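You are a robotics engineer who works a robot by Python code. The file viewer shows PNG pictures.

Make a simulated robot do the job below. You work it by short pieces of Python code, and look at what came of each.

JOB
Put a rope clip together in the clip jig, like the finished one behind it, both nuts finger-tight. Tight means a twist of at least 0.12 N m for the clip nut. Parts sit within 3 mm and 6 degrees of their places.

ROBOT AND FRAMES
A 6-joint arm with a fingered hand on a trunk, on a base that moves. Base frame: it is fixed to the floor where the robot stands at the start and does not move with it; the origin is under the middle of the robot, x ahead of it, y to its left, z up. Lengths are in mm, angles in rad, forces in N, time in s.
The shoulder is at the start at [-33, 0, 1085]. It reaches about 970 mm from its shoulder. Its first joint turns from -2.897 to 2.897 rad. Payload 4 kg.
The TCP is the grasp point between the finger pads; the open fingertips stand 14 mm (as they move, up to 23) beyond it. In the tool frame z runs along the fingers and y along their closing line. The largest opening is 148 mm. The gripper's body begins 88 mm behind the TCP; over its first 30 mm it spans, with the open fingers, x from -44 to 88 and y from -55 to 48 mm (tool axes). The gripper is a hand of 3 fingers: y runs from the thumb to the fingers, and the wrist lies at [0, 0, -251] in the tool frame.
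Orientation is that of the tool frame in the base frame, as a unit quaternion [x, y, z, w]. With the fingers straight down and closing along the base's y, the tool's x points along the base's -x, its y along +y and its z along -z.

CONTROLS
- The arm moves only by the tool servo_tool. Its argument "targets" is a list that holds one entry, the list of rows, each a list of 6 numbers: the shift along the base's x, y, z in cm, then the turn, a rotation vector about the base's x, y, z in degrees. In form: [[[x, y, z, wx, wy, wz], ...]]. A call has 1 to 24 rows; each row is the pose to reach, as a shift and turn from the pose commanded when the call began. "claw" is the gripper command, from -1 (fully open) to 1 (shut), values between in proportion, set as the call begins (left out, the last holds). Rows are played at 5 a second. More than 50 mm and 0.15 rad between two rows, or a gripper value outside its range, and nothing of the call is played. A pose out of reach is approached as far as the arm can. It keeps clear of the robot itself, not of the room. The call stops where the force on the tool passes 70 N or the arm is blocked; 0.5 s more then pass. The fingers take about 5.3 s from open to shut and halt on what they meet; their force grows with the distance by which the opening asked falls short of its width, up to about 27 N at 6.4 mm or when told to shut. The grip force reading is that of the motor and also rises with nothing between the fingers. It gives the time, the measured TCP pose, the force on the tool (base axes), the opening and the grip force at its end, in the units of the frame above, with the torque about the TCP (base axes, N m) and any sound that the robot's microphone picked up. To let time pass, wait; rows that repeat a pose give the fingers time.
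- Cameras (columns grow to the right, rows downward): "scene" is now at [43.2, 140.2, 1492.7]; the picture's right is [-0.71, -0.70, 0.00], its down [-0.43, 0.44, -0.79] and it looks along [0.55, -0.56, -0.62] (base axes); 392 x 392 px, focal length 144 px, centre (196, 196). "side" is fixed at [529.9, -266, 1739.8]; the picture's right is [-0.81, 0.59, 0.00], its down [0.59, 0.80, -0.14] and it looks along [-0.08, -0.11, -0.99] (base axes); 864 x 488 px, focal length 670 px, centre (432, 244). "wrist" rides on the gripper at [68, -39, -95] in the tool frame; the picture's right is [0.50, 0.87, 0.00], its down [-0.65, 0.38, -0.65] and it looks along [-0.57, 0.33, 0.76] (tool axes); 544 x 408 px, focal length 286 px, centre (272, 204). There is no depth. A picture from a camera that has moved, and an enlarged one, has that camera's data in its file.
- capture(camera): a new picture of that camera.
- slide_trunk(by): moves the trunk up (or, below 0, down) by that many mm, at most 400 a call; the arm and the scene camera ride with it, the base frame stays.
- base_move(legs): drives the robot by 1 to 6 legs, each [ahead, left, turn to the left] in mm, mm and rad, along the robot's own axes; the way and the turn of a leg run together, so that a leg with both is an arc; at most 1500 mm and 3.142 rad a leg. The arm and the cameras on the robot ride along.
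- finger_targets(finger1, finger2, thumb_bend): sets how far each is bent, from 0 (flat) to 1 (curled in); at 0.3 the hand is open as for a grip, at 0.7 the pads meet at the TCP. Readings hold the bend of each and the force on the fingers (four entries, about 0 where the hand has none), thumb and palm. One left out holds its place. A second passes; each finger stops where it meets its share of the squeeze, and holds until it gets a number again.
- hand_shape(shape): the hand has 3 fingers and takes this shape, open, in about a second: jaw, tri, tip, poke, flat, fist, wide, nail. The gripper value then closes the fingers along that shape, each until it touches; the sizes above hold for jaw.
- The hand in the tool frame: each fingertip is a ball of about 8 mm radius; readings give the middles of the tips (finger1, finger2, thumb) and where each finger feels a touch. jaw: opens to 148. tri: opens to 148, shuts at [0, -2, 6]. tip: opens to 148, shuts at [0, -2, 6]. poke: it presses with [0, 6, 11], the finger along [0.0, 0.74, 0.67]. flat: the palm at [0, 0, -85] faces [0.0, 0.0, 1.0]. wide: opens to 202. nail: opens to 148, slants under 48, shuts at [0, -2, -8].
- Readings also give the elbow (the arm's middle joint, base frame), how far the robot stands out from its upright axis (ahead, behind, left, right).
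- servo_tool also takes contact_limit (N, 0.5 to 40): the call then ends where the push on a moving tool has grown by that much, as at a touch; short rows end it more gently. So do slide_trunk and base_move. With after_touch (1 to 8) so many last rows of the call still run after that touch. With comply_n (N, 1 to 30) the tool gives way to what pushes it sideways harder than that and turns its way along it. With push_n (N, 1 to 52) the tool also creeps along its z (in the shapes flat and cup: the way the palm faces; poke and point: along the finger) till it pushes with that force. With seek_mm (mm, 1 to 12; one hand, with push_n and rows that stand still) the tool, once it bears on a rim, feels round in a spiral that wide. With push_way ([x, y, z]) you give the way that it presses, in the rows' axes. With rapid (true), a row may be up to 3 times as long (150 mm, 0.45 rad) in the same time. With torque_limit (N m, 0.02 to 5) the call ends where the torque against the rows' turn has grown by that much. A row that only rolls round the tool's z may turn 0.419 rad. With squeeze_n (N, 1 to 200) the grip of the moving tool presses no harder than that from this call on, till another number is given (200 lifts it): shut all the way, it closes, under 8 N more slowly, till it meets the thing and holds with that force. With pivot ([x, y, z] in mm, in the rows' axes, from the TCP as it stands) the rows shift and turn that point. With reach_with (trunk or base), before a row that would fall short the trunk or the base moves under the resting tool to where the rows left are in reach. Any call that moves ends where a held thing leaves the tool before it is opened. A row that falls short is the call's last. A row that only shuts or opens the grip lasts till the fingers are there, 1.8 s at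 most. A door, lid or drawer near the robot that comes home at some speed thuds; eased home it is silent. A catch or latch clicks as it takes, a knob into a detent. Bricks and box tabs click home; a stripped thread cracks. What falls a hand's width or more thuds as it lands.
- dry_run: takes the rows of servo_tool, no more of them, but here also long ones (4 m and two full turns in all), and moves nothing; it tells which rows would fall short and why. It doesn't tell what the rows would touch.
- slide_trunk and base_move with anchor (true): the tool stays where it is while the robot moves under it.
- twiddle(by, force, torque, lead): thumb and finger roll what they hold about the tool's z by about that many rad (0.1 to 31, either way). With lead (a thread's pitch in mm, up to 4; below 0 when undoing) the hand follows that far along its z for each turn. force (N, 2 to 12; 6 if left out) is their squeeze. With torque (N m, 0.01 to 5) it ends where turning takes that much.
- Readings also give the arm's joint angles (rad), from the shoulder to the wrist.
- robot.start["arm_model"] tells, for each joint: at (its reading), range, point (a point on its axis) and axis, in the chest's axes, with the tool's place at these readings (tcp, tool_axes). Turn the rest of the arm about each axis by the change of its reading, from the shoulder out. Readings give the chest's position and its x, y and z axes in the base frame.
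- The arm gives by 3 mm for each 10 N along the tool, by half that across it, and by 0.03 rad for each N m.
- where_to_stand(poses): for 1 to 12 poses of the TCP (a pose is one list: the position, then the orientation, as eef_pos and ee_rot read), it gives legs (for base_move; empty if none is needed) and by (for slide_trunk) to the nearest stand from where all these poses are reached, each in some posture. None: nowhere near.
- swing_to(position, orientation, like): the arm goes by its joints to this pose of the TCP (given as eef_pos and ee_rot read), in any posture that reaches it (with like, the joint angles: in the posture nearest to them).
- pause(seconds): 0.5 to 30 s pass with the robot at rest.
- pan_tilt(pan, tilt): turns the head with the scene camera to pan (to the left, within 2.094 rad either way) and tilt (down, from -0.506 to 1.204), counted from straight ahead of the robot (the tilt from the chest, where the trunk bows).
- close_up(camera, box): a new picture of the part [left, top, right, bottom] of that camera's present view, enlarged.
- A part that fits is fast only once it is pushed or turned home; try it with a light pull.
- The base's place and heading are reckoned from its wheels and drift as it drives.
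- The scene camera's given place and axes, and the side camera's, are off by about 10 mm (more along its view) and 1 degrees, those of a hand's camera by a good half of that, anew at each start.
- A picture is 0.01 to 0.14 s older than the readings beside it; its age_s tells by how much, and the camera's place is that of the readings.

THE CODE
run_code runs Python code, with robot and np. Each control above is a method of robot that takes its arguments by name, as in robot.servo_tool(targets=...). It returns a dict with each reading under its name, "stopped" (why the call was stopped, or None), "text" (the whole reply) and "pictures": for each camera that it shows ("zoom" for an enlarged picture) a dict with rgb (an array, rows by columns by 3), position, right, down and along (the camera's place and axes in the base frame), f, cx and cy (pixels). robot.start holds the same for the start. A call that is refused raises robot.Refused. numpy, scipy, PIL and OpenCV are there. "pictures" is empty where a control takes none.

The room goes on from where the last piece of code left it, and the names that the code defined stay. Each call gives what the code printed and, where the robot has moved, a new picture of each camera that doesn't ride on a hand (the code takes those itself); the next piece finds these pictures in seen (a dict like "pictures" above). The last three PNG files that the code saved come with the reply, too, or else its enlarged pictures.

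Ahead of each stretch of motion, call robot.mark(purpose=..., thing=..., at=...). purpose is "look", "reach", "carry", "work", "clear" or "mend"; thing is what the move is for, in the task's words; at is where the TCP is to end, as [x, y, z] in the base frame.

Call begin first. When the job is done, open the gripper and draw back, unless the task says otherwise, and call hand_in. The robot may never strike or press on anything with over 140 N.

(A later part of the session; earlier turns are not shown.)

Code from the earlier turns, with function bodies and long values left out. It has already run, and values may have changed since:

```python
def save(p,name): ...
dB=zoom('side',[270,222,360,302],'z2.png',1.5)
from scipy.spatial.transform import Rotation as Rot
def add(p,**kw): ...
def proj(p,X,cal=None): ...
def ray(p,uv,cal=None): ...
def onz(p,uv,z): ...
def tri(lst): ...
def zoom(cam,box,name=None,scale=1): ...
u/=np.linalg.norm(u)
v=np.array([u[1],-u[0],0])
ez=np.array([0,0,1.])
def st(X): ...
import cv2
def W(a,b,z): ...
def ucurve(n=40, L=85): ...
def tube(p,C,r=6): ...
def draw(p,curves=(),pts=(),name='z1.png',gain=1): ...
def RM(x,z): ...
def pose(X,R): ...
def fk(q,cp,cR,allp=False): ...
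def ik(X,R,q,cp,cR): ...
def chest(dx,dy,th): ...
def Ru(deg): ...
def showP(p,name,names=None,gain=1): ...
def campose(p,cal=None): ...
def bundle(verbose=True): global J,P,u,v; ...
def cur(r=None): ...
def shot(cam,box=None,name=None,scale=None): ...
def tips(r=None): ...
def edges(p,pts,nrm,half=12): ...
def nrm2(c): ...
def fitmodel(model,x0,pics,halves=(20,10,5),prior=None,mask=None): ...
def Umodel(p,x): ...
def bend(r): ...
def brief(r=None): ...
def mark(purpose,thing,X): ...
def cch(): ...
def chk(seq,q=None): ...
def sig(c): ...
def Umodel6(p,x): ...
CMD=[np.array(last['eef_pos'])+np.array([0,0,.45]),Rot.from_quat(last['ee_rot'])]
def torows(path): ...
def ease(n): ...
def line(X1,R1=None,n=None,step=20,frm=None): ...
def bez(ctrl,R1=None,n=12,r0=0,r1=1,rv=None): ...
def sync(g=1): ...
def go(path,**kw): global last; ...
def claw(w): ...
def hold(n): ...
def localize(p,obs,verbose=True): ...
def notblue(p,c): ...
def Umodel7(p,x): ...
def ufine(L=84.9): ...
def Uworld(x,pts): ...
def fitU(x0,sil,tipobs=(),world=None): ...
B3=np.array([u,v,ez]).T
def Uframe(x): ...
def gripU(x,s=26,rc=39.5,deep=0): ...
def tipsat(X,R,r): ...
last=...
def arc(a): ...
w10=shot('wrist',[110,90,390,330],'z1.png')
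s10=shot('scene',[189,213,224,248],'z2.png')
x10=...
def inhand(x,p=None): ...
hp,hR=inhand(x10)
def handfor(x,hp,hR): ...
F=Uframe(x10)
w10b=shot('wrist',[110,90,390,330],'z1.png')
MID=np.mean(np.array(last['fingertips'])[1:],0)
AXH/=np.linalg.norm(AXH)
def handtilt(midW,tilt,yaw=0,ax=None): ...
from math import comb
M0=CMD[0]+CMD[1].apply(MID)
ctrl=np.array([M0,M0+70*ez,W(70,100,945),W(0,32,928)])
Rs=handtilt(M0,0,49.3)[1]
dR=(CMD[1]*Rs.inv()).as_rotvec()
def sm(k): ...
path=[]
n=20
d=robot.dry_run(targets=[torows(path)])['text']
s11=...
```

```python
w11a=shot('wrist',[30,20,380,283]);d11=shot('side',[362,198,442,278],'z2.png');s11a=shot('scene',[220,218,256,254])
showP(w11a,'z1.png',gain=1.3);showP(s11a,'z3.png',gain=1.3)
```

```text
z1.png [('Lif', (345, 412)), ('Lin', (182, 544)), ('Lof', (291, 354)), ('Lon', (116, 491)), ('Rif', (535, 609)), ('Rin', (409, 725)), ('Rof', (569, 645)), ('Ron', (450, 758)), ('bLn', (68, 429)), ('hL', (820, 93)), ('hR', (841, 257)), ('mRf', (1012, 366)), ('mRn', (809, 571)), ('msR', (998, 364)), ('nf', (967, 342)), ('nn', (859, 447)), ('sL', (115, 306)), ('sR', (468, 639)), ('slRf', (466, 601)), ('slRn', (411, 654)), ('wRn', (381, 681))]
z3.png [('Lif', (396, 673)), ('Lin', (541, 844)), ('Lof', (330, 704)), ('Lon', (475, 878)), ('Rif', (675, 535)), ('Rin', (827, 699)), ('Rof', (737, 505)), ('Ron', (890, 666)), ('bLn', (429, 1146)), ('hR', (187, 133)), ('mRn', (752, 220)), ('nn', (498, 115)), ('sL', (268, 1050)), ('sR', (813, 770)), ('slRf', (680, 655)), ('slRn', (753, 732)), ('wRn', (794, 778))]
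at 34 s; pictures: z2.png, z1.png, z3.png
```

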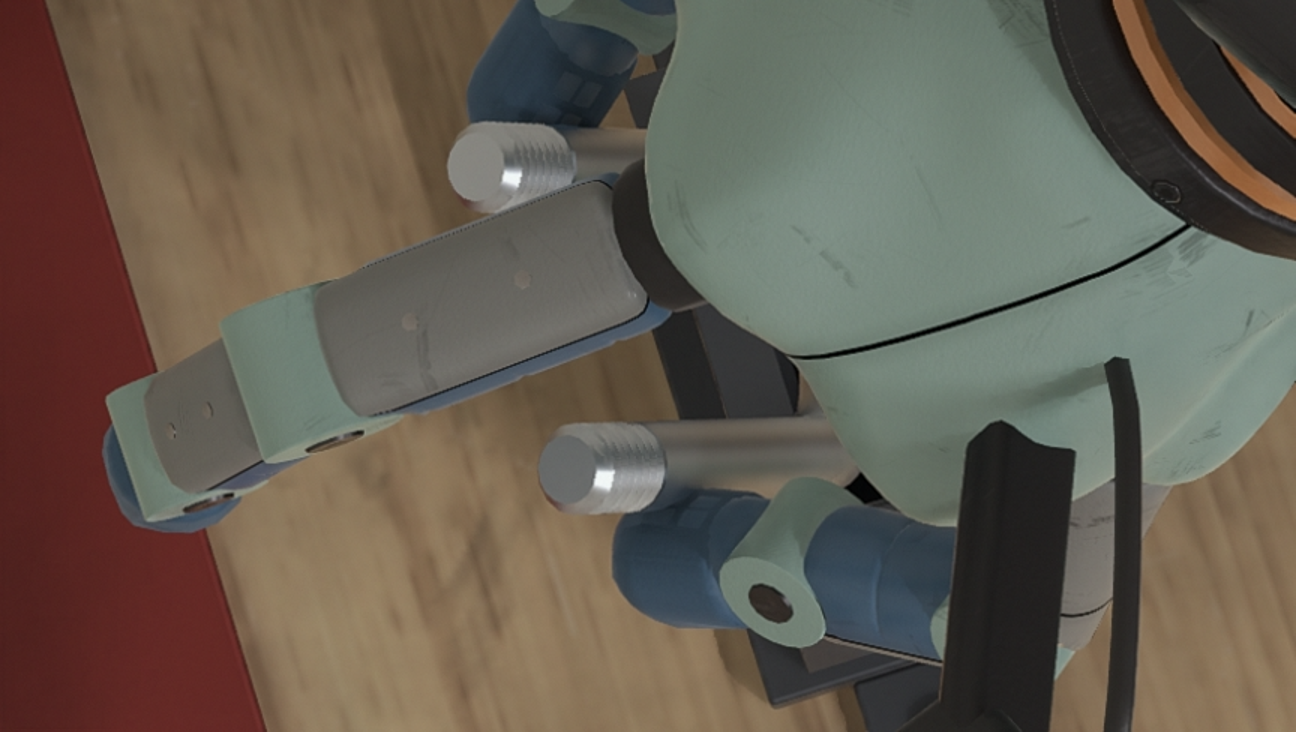

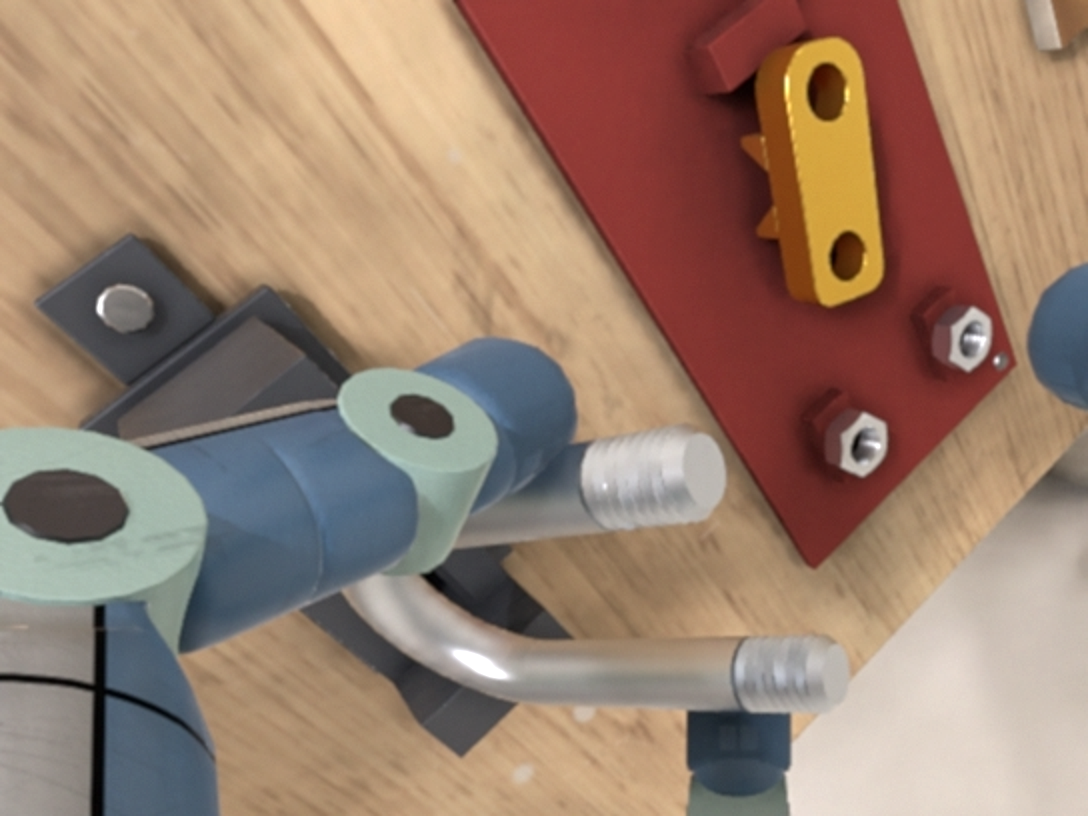

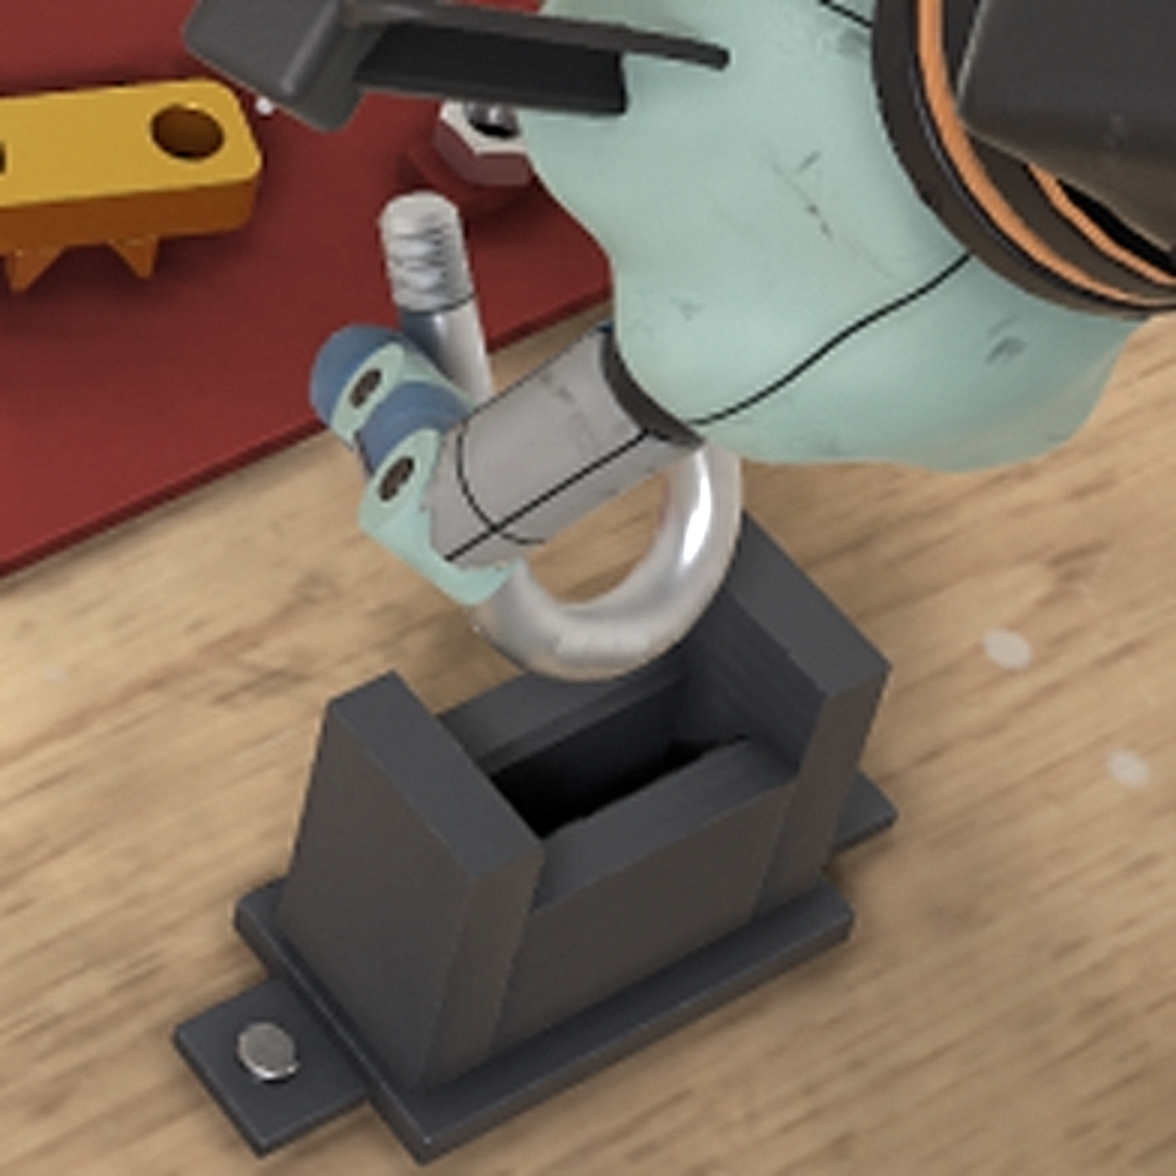

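```python
localize(w11a,[(w11a,k,uv) for k,uv in dict(sL=(126,308),Lof=(306,356),Ron=(463,757),Rin=(423,725),hL=(828,92),hR=(847,256),mRn=(813,568),nf=(970,340),nn=(864,445),msR=(1001,362)).items()])
localize(s11a,[(s11a,k,uv) for k,uv in dict(Lif=(395,672),Lin=(541,843),Lof=(330,703),Lon=(475,877),Rin=(827,698),Ron=(890,666),hR=(186,131),sL=(268,1050)).items()]+[(s11,'msL',(125,686)),(s11,'hL',(372,347))])
x11=fitU([0,42,949,0,61,0],[(w11a,[(570,443),(470,547),(580,535),(425,579),(480,620),(550,639),(720,638),(355,610),(420,665),(510,700),(600,707),(680,710)]),(s11a,[(473,305),(490,380),(401,320),(742,500),(722,585),(672,650),(595,681),(520,668),(475,625),(668,490),(650,555),(590,602),(535,580)]),(d11,[(590,127),(640,128),(680,420),(800,417)])],[(w11a,1,(704,469)),(w11a,-1,(836,674)),(d11,1,(566,469)),(d11,-1,(476,167)),(s11a,1,(418,213))])
F=Uframe(x11);print('tips in U',(tips()-W(*x11[:3]))@F);print(B3.T@F);print([st(a) for a in Uworld(x11,[(-21,0,0),(21,0,0),(-21,-58,0),(21,-58,0),(0,-79,0)])])
```

```text
loc [-2.89 -0.34 -1.05 -0.91  0.3   1.21] [ 0.66 -0.35 -0.51  0.13 -0.8  -0.43 -0.77 -0.29 -1.29  0.53  0.12  0.09  0.77  1.    0.97 -0.27  0.54  0.34  0.31 -0.59]
loc [-0.19 -0.11  0.4  -0.28  0.11 -0.1 ] [ 0.33  0.16 -0.4   0.18 -0.39 -0.05 -0.12  0.22  0.29 -0.32  0.15 -0.79  0.57  0.89 -0.46 -0.73 -0.58  0.58  0.77  0.4 ]
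U [  2.27  38.78 949.     1.06  59.44  -0.87] res [-0.34  0.23  0.29  0.37  0.02  0.17 -0.49 -0.14  0.34 -0.09 -0.08  0.09 -0.54 -0.26 -0.58 -0.23  0.01  0.07 -0.38 -0.19 -0.42 -0.74 -0.78 -0.12 -0.16 -0.74
 -0.57 -0.48 -0.58 -0.19  0.07 -0.07  0.05  0.21 -0.25 -0.35 -1.16  0.19  0.06 -0.92  0.19  0.46  0.61 -0.35]
tips in U [[  8.13  42.73 -29.23]
 [-32.24 -19.62  -4.34]
 [ 30.74 -22.    -3.67]]
[[ 1.   -0.01  0.  ]
 [ 0.01  0.51 -0.86]
 [ 0.01  0.86  0.51]]
[array([-18.73,  38.66, 948.84]), array([ 23.27,  38.89, 949.17]), array([-18.18,   9.18, 898.9 ]), array([ 23.82,   9.41, 899.22]), array([  3.02,  -1.38, 880.98])]
at 34 s; pictures: none, as the robot has not moved
```

```python
hp,hR=inhand(x11)
def xapex(va,za,th,ua=0):
    t=np.radians(th);return [ua,va+79*np.cos(t),za+79*np.sin(t),0,th,0]
X1,R1=handfor(xapex(-.5,843,61.5),hp,hR);chk([(X1,R1)])
GP=(0,-21.5,-3)
G1=Uworld(xapex(-.5,843,61.5),[GP])[0]
go(bez([X1+28*ez,X1+15*ez,X1],R1,n=10,r1=.6),contact_limit=3.5)
w12=shot('wrist',[30,20,380,283],'z1.png')
if not last['stopped']:
    path=[(X1+Uworld(xapex(-.5,843-11*s**1.3,61.5+28.5*s),[GP])[0]-G1,R1) for s in ease(10)]
    go(path,contact_limit=3.5)
w13=shot('wrist',[60,70,380,310],'z2.png');s13=shot('scene',[220,220,256,256],'z3.png')
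```

```text
[  2.83  39.84 906.99] [ 1.15  0.31  0.    2.46  1.99  0.64 -1.69] 0.0 wrist-trunk 326 OK
err [-1.25  0.35  1.21] [ 0.31 -0.02  0.12]
t 36.8 st [  1.58  40.19 908.2 ] x [0.56, 0.651, 0.513] z [-0.043, 0.641, -0.766] F [2.69 1.74 0.6 ] T [0.05, -0.06, -0.06] w 58.4 g 8.4 stop stopped in row 10: the force on the tool changed by as much as was asked; the commanded pose now lies on the row's line, as far along as the tool got
    [0.46, 0.52, 0.56] [0.1, 7.6, 0.0, 0.0, 9.7, 0.0] [[45.3, 25.3, 5.9], [-32.9, 21.1, 7.8], [0.3, -32.4, 5.1]]
    touch: [-, [-32.2, 14.9, 6.0], [-3.0, -27.4, 4.5]]
    stopped in row 10: the force on the tool changed by as much as was asked; the commanded pose now lies on the row's line, as far along as the tool got
at 37 s; pictures: scene, side, z1.png, z2.png, z3.png
```

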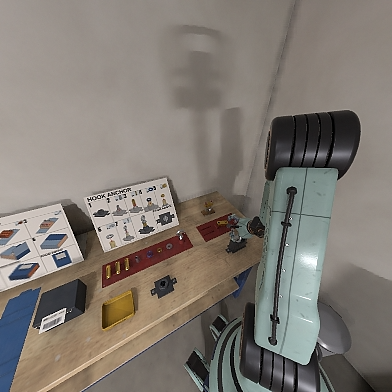

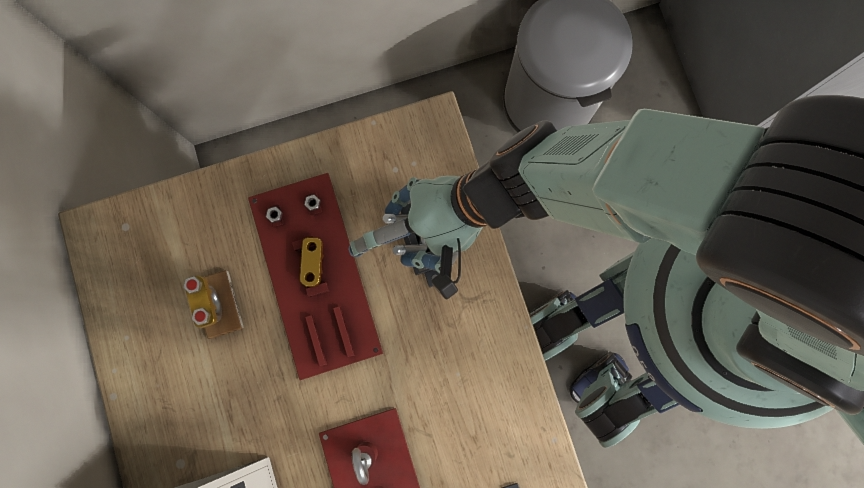

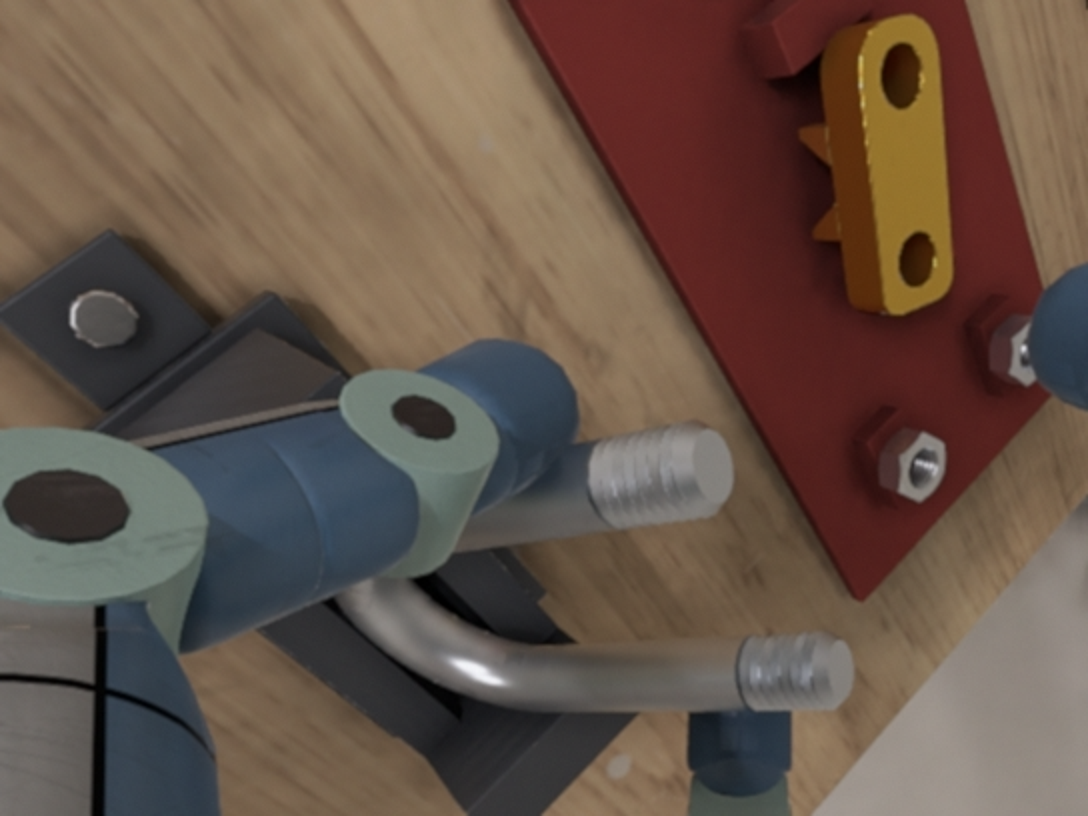

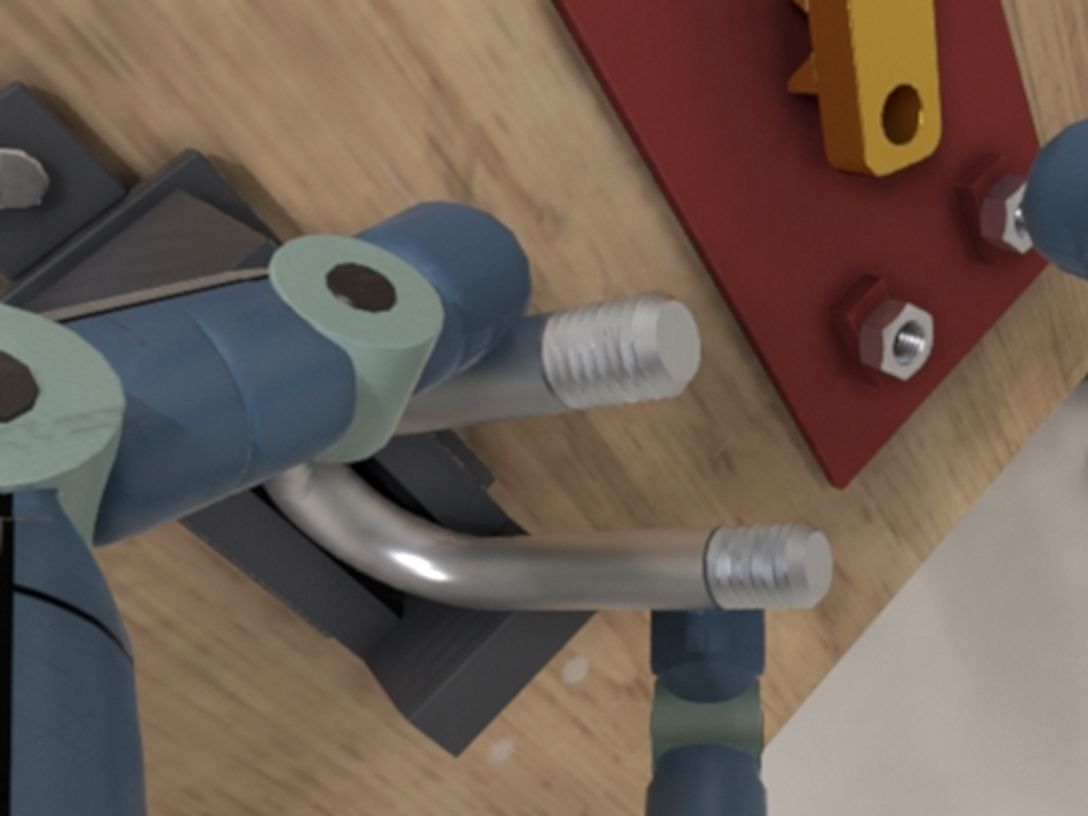

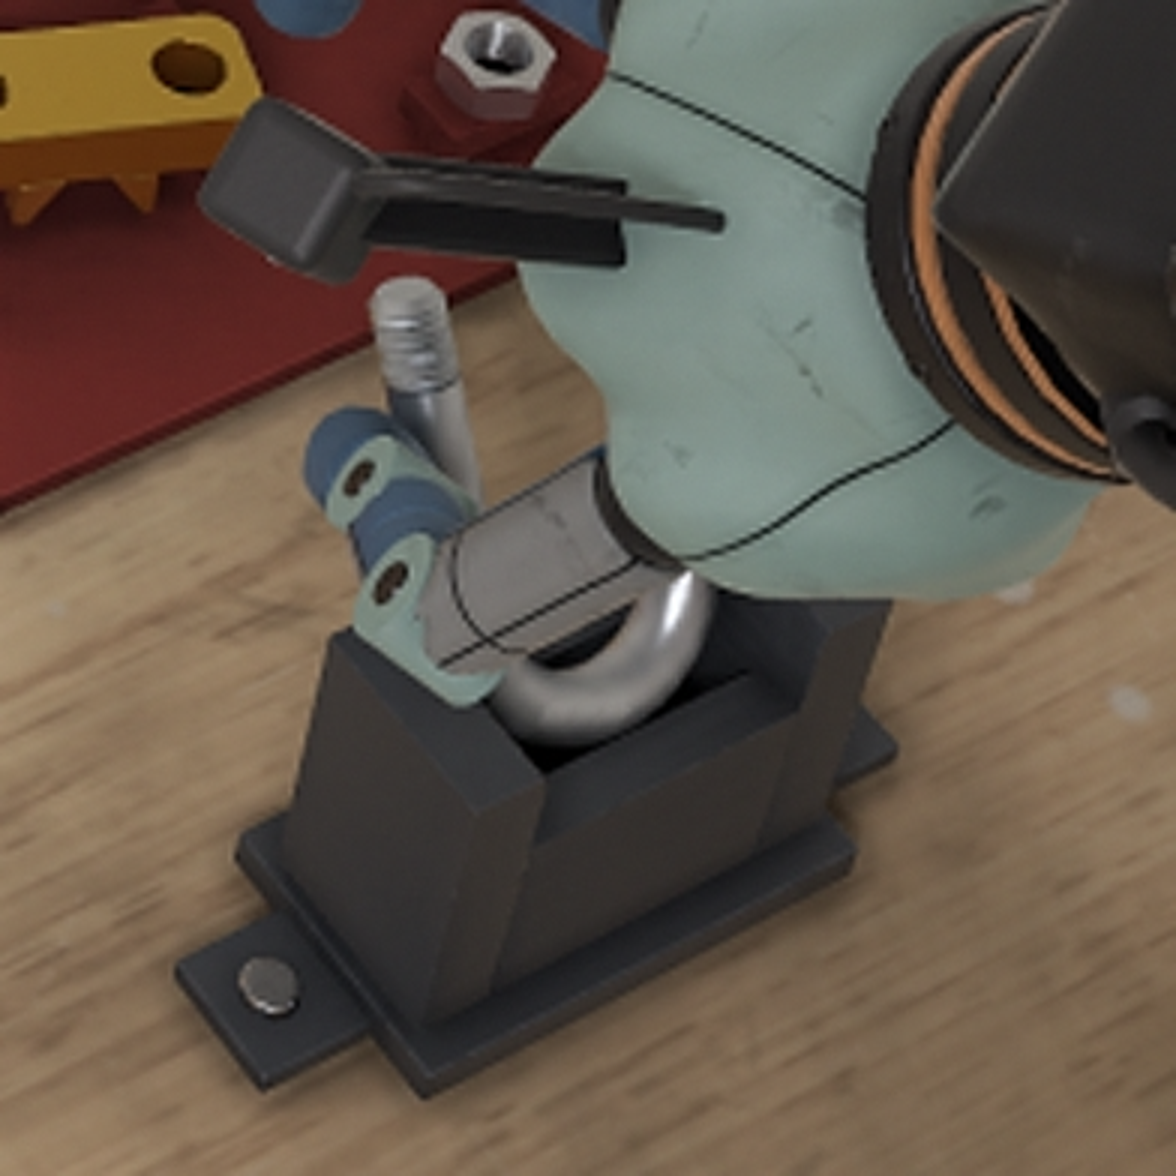

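```python
localize(w12,[(w12,k,uv) for k,uv in dict(sL=(105,319),Lof=(337,374),hL=(902,75),hR=(918,259),mRn=(861,600),nn=(920,466)).items()]+[(w13,'Ron',(457,756)),(w13,'Rin',(411,719))])
localize(s13,[(s13,k,uv) for k,uv in dict(Lin=(542,778),Lof=(331,638),Lon=(476,812),hR=(188,67),nn=(498,49),sL=(269,985)).items()])
x12=fitU(xapex(0,844,61.5),[(w12,[(575,442),(470,550),(590,536),(425,587),(480,626),(550,644),(720,637),(350,617),(420,674),(510,707),(600,713),(680,712)]),(s13,[(462,390),(476,470),(388,400),(718,600),(692,670),(640,725),(570,745),(515,728),(632,610),(605,650),(565,669)])],[(w12,1,(712,465)),(w12,-1,(840,671)),(s13,1,(407,297))])
F=Uframe(x12);print('tips in U',(tips()-W(*x12[:3]))@F);print([st(a) for a in Uworld(x12,[(-21,0,0),(21,0,0),(-21,-58,0),(21,-58,0),(0,-79,0)])])
d12=shot('side',[362,198,442,278]);draw(d12,Umodel7(d12,x12),proj(d12,Uworld(x12,[(-21,0,0),(21,0,0)])),name='z1.png')
```

```text
loc [-1.82 -0.43 -1.25 -1.34  0.52  0.93] [ 0.01 -0.64  0.4   0.3  -1.01  0.05 -1.13 -0.41  0.59  0.95  2.76  0.57  0.57 -0.29 -1.78 -0.12]
loc [ 0.14  0.01  0.2  -0.1   0.15  0.08] [-0.04  0.14 -0.03 -0.02  0.28  0.16 -0.25  0.4   0.19  0.13 -0.13 -0.74]
U [ -1.46  38.01 913.27  -0.19  60.07   0.39] res [ 0.04 -0.02  0.31  0.38  0.27  0.38 -0.01  0.35  0.49 -0.03  0.15  0.   -0.4  -0.77 -0.19 -0.2   0.12  0.19 -0.47 -1.51  0.03 -0.29 -0.06 -0.24 -0.28  0.17
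  0.1   0.05 -0.06  0.2   0.45 -0.3 ]
tips in U [[  7.23  43.14 -27.93]
 [-33.12 -20.    -5.08]
 [ 29.86 -22.22  -4.02]]
[array([-22.46,  37.95, 913.34]), array([ 19.54,  38.06, 913.2 ]), array([-22.56,   9.01, 863.08]), array([ 19.44,   9.12, 862.93]), array([ -1.59,  -1.41, 844.81])]
at 37 s; pictures: z1.png
```

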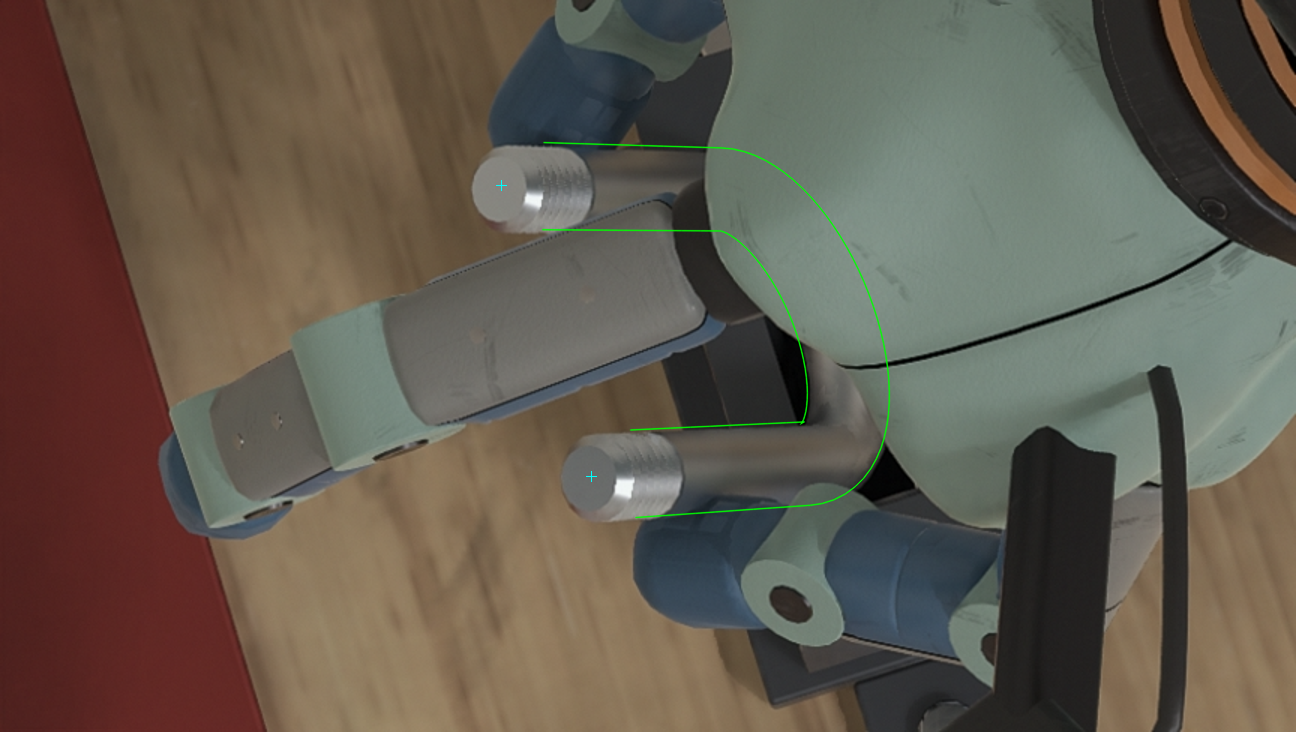

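```python
G1=Uworld(x12,[GP])[0];X1=CMD[0].copy();R1=CMD[1]
path=[(X1+Uworld(xapex(-1.0,843.6,60.3,.1),[GP])[0]-G1,R1)]
path+=[(X1+Uworld(xapex(-1.0+.6*s,843-11*s**1.3,60.5+29.5*s,.3),[GP])[0]-G1,R1) for s in ease(10)]
go(path,contact_limit=5)
w14=shot('wrist',[30,20,380,283],'z1.png');s14=shot('scene',[220,220,256,256],'z2.png');d14=shot('side',[372,198,452,278],'z3.png')
```

```text
err [-1.34  4.26  1.64] [-0.2  -0.13  0.69]
t 39.3 st [  2.06  17.17 906.2 ] x [0.569, 0.643, 0.513] z [-0.038, 0.644, -0.764] F [-1.36  3.19  1.2 ] T [-0.04, 0.0, 0.12] w 60.4 g 1.1 stop stopped in row 11: the held thing left the tool; the commanded pose is now the measured one
    [0.46, 0.59, 0.55] [0.0, 3.2, 0.0, 0.0, 0.0, 0.0] [[45.3, 25.3, 5.9], [-24.9, 15.1, 4.8], [0.1, -35.2, 6.1]]
    touch: [-, [-30.9, 13.6, -3.5], -]
    stopped in row 11: the held thing left the tool; the commanded pose is now the measured one
at 39 s; pictures: scene, side, z1.png, z2.png, z3.png
```

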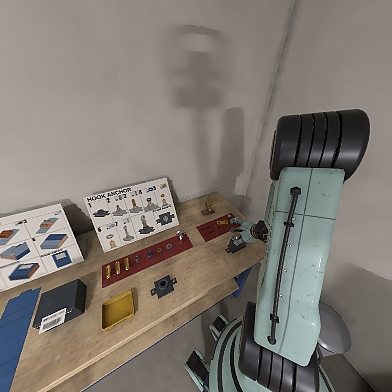

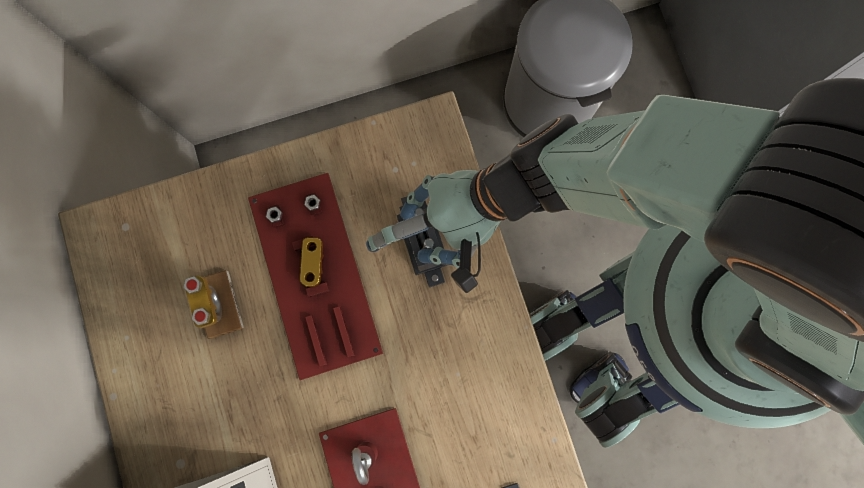

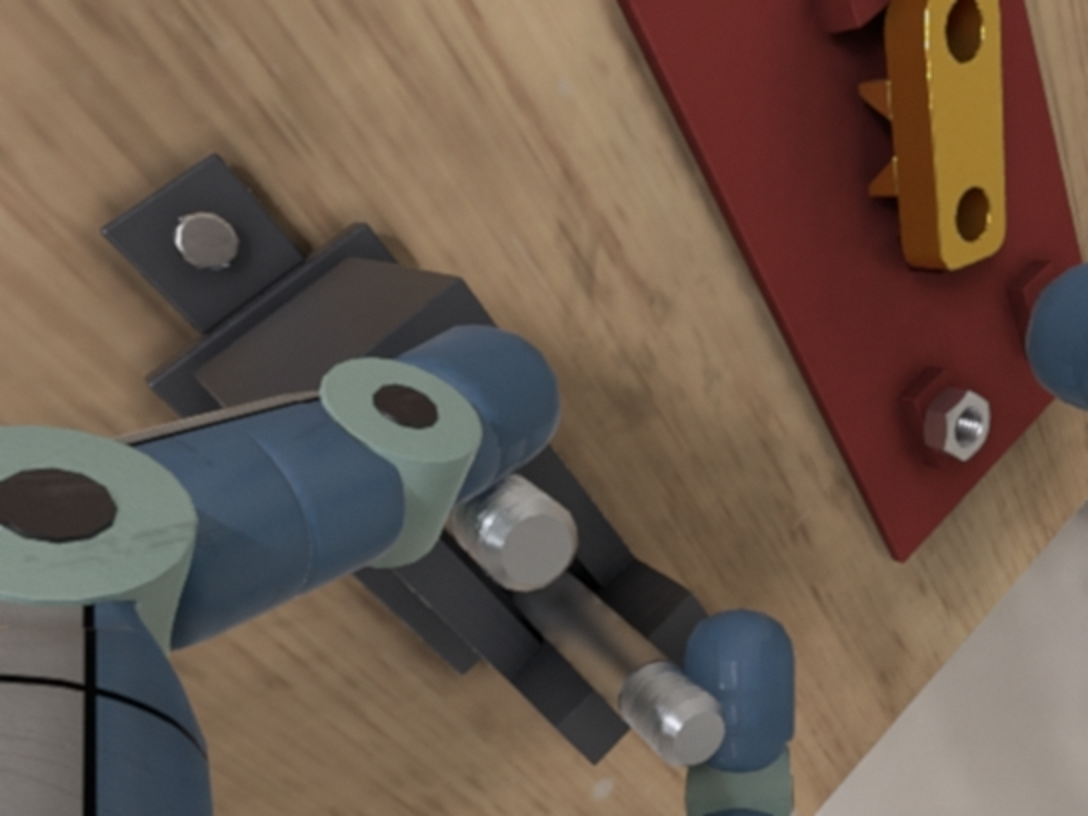

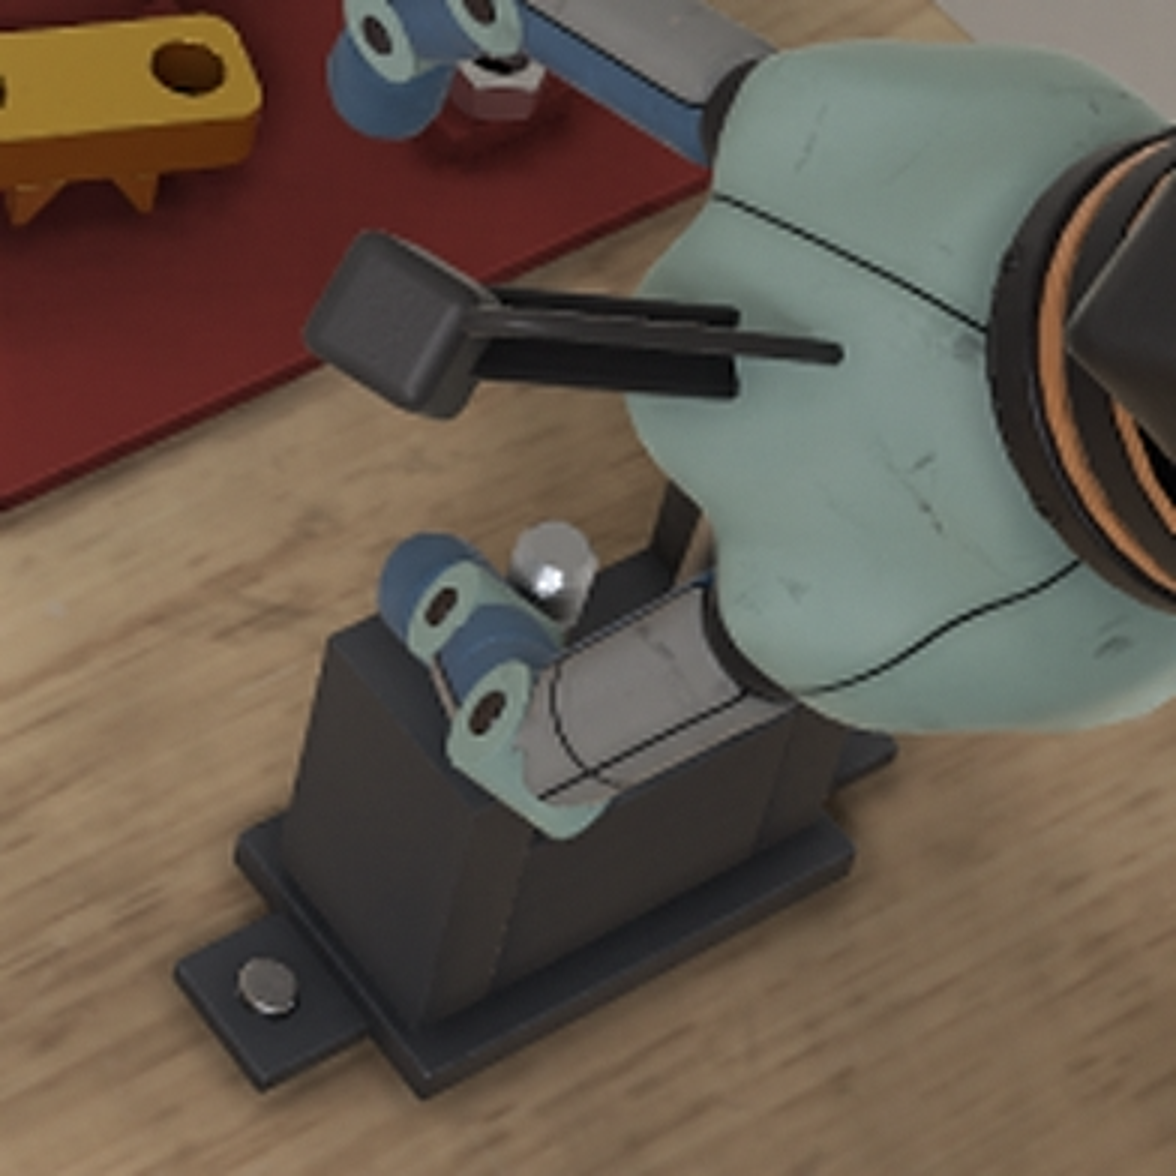

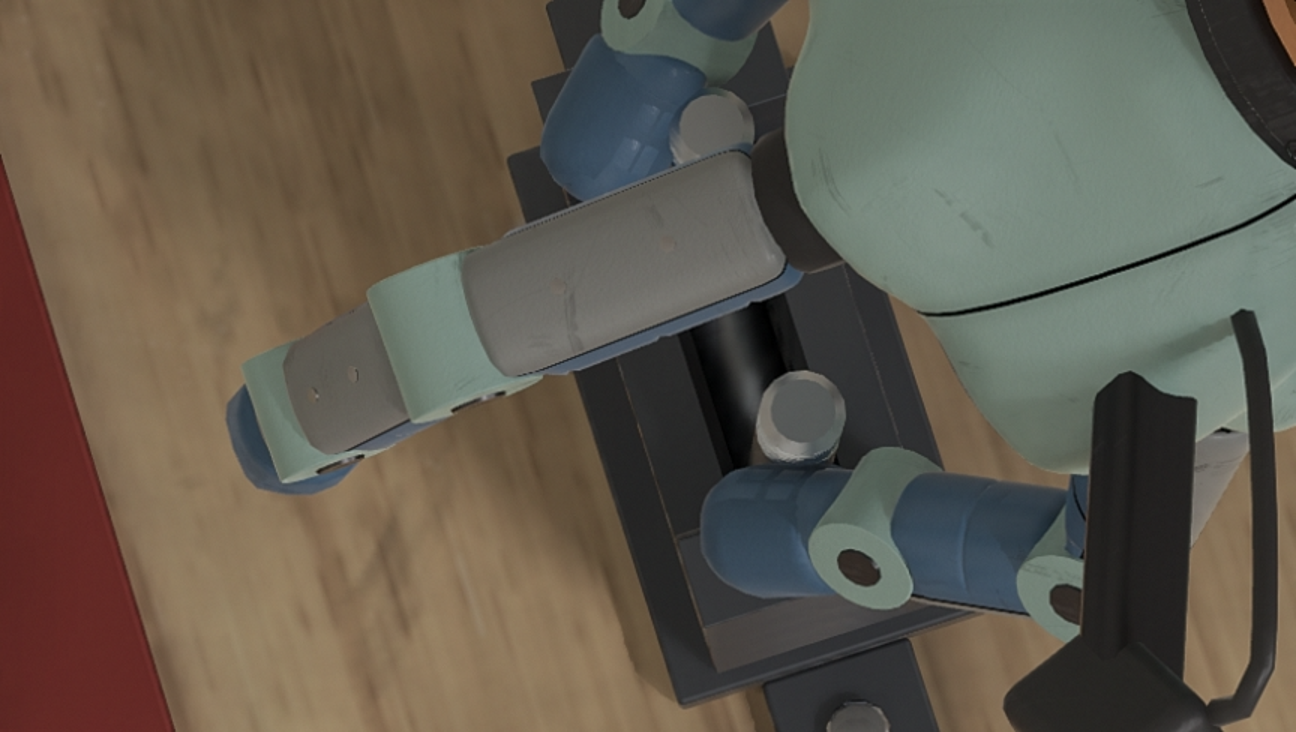

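```python
localize(w14,[(w14,k,uv) for k,uv in dict(sL=(207,240),Lof=(460,278),hR=(973,214),mRn=(902,561),nn=(968,425),Ron=(595,764),Rin=(558,728)).items()])
localize(s14,[(s14,k,uv) for k,uv in dict(Lof=(331,638),Lon=(476,812),hR=(188,67),sL=(269,985)).items()])
print(st(tri([(w14,(538,552)),(d14,(804,410)),(s14,(553,548))])),st(tri([(w14,(699,738)),(d14,(714,131))])))
```

```text
loc [-2.28 -2.13 -0.01 -0.34 -0.26  1.07] [ 0.54  0.19 -0.22 -0.27 -0.68 -0.69  0.38  1.2   0.59  0.53  0.33  0.12 -1.27 -1.  ]
loc [ 0.09  0.11  0.06 -0.12 -0.01  0.03] [-0.04  0.08  0.27  0.34 -0.13  0.2  -0.11 -0.58]
[ 22.04  -4.11 901.76] [-19.02  -4.33 902.67]
at 39 s; pictures: none, as the robot has not moved
```

```python
X1=CMD[0]+9*v+6*ez
mark('clear','U-bolt in the clip jig',X1)
go(bez([CMD[0]+5*v,X1],n=6),claw=claw(76))
w15=shot('wrist',[30,20,380,283],'z1.png');s15=shot('scene',[220,220,256,256],'z2.png');d15=shot('side',[372,198,452,278],'z3.png')
print([st(onz(dB,a,817)) for a in [(440,188),(461,257),(627,127)]])
```

```text
err [2.39 0.74 1.7 ] [-0.05  0.05 -0.27]
t 40.9 st [  4.45  26.91 913.9 ] x [0.566, 0.646, 0.512] z [-0.042, 0.643, -0.765] F [ 0.85 -0.6  -0.9 ] T [0.02, 0.0, 0.01] w 76.6 g 0.1 stop None
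    [0.49, 0.49, 0.49] [0.1, 0.0, 0.0, 0.0, 0.0, 0.1] [[40.1, 22.8, 6.4], [-40.1, 21.8, 6.9], [-0.1, -46.2, 6.2]]
[array([-49.54, 174.14, 817.  ]), array([-38.38, 174.  , 817.  ]), array([-49.82, 144.43, 817.  ])]
at 41 s; pictures: scene, side, z1.png, z2.png, z3.png
```

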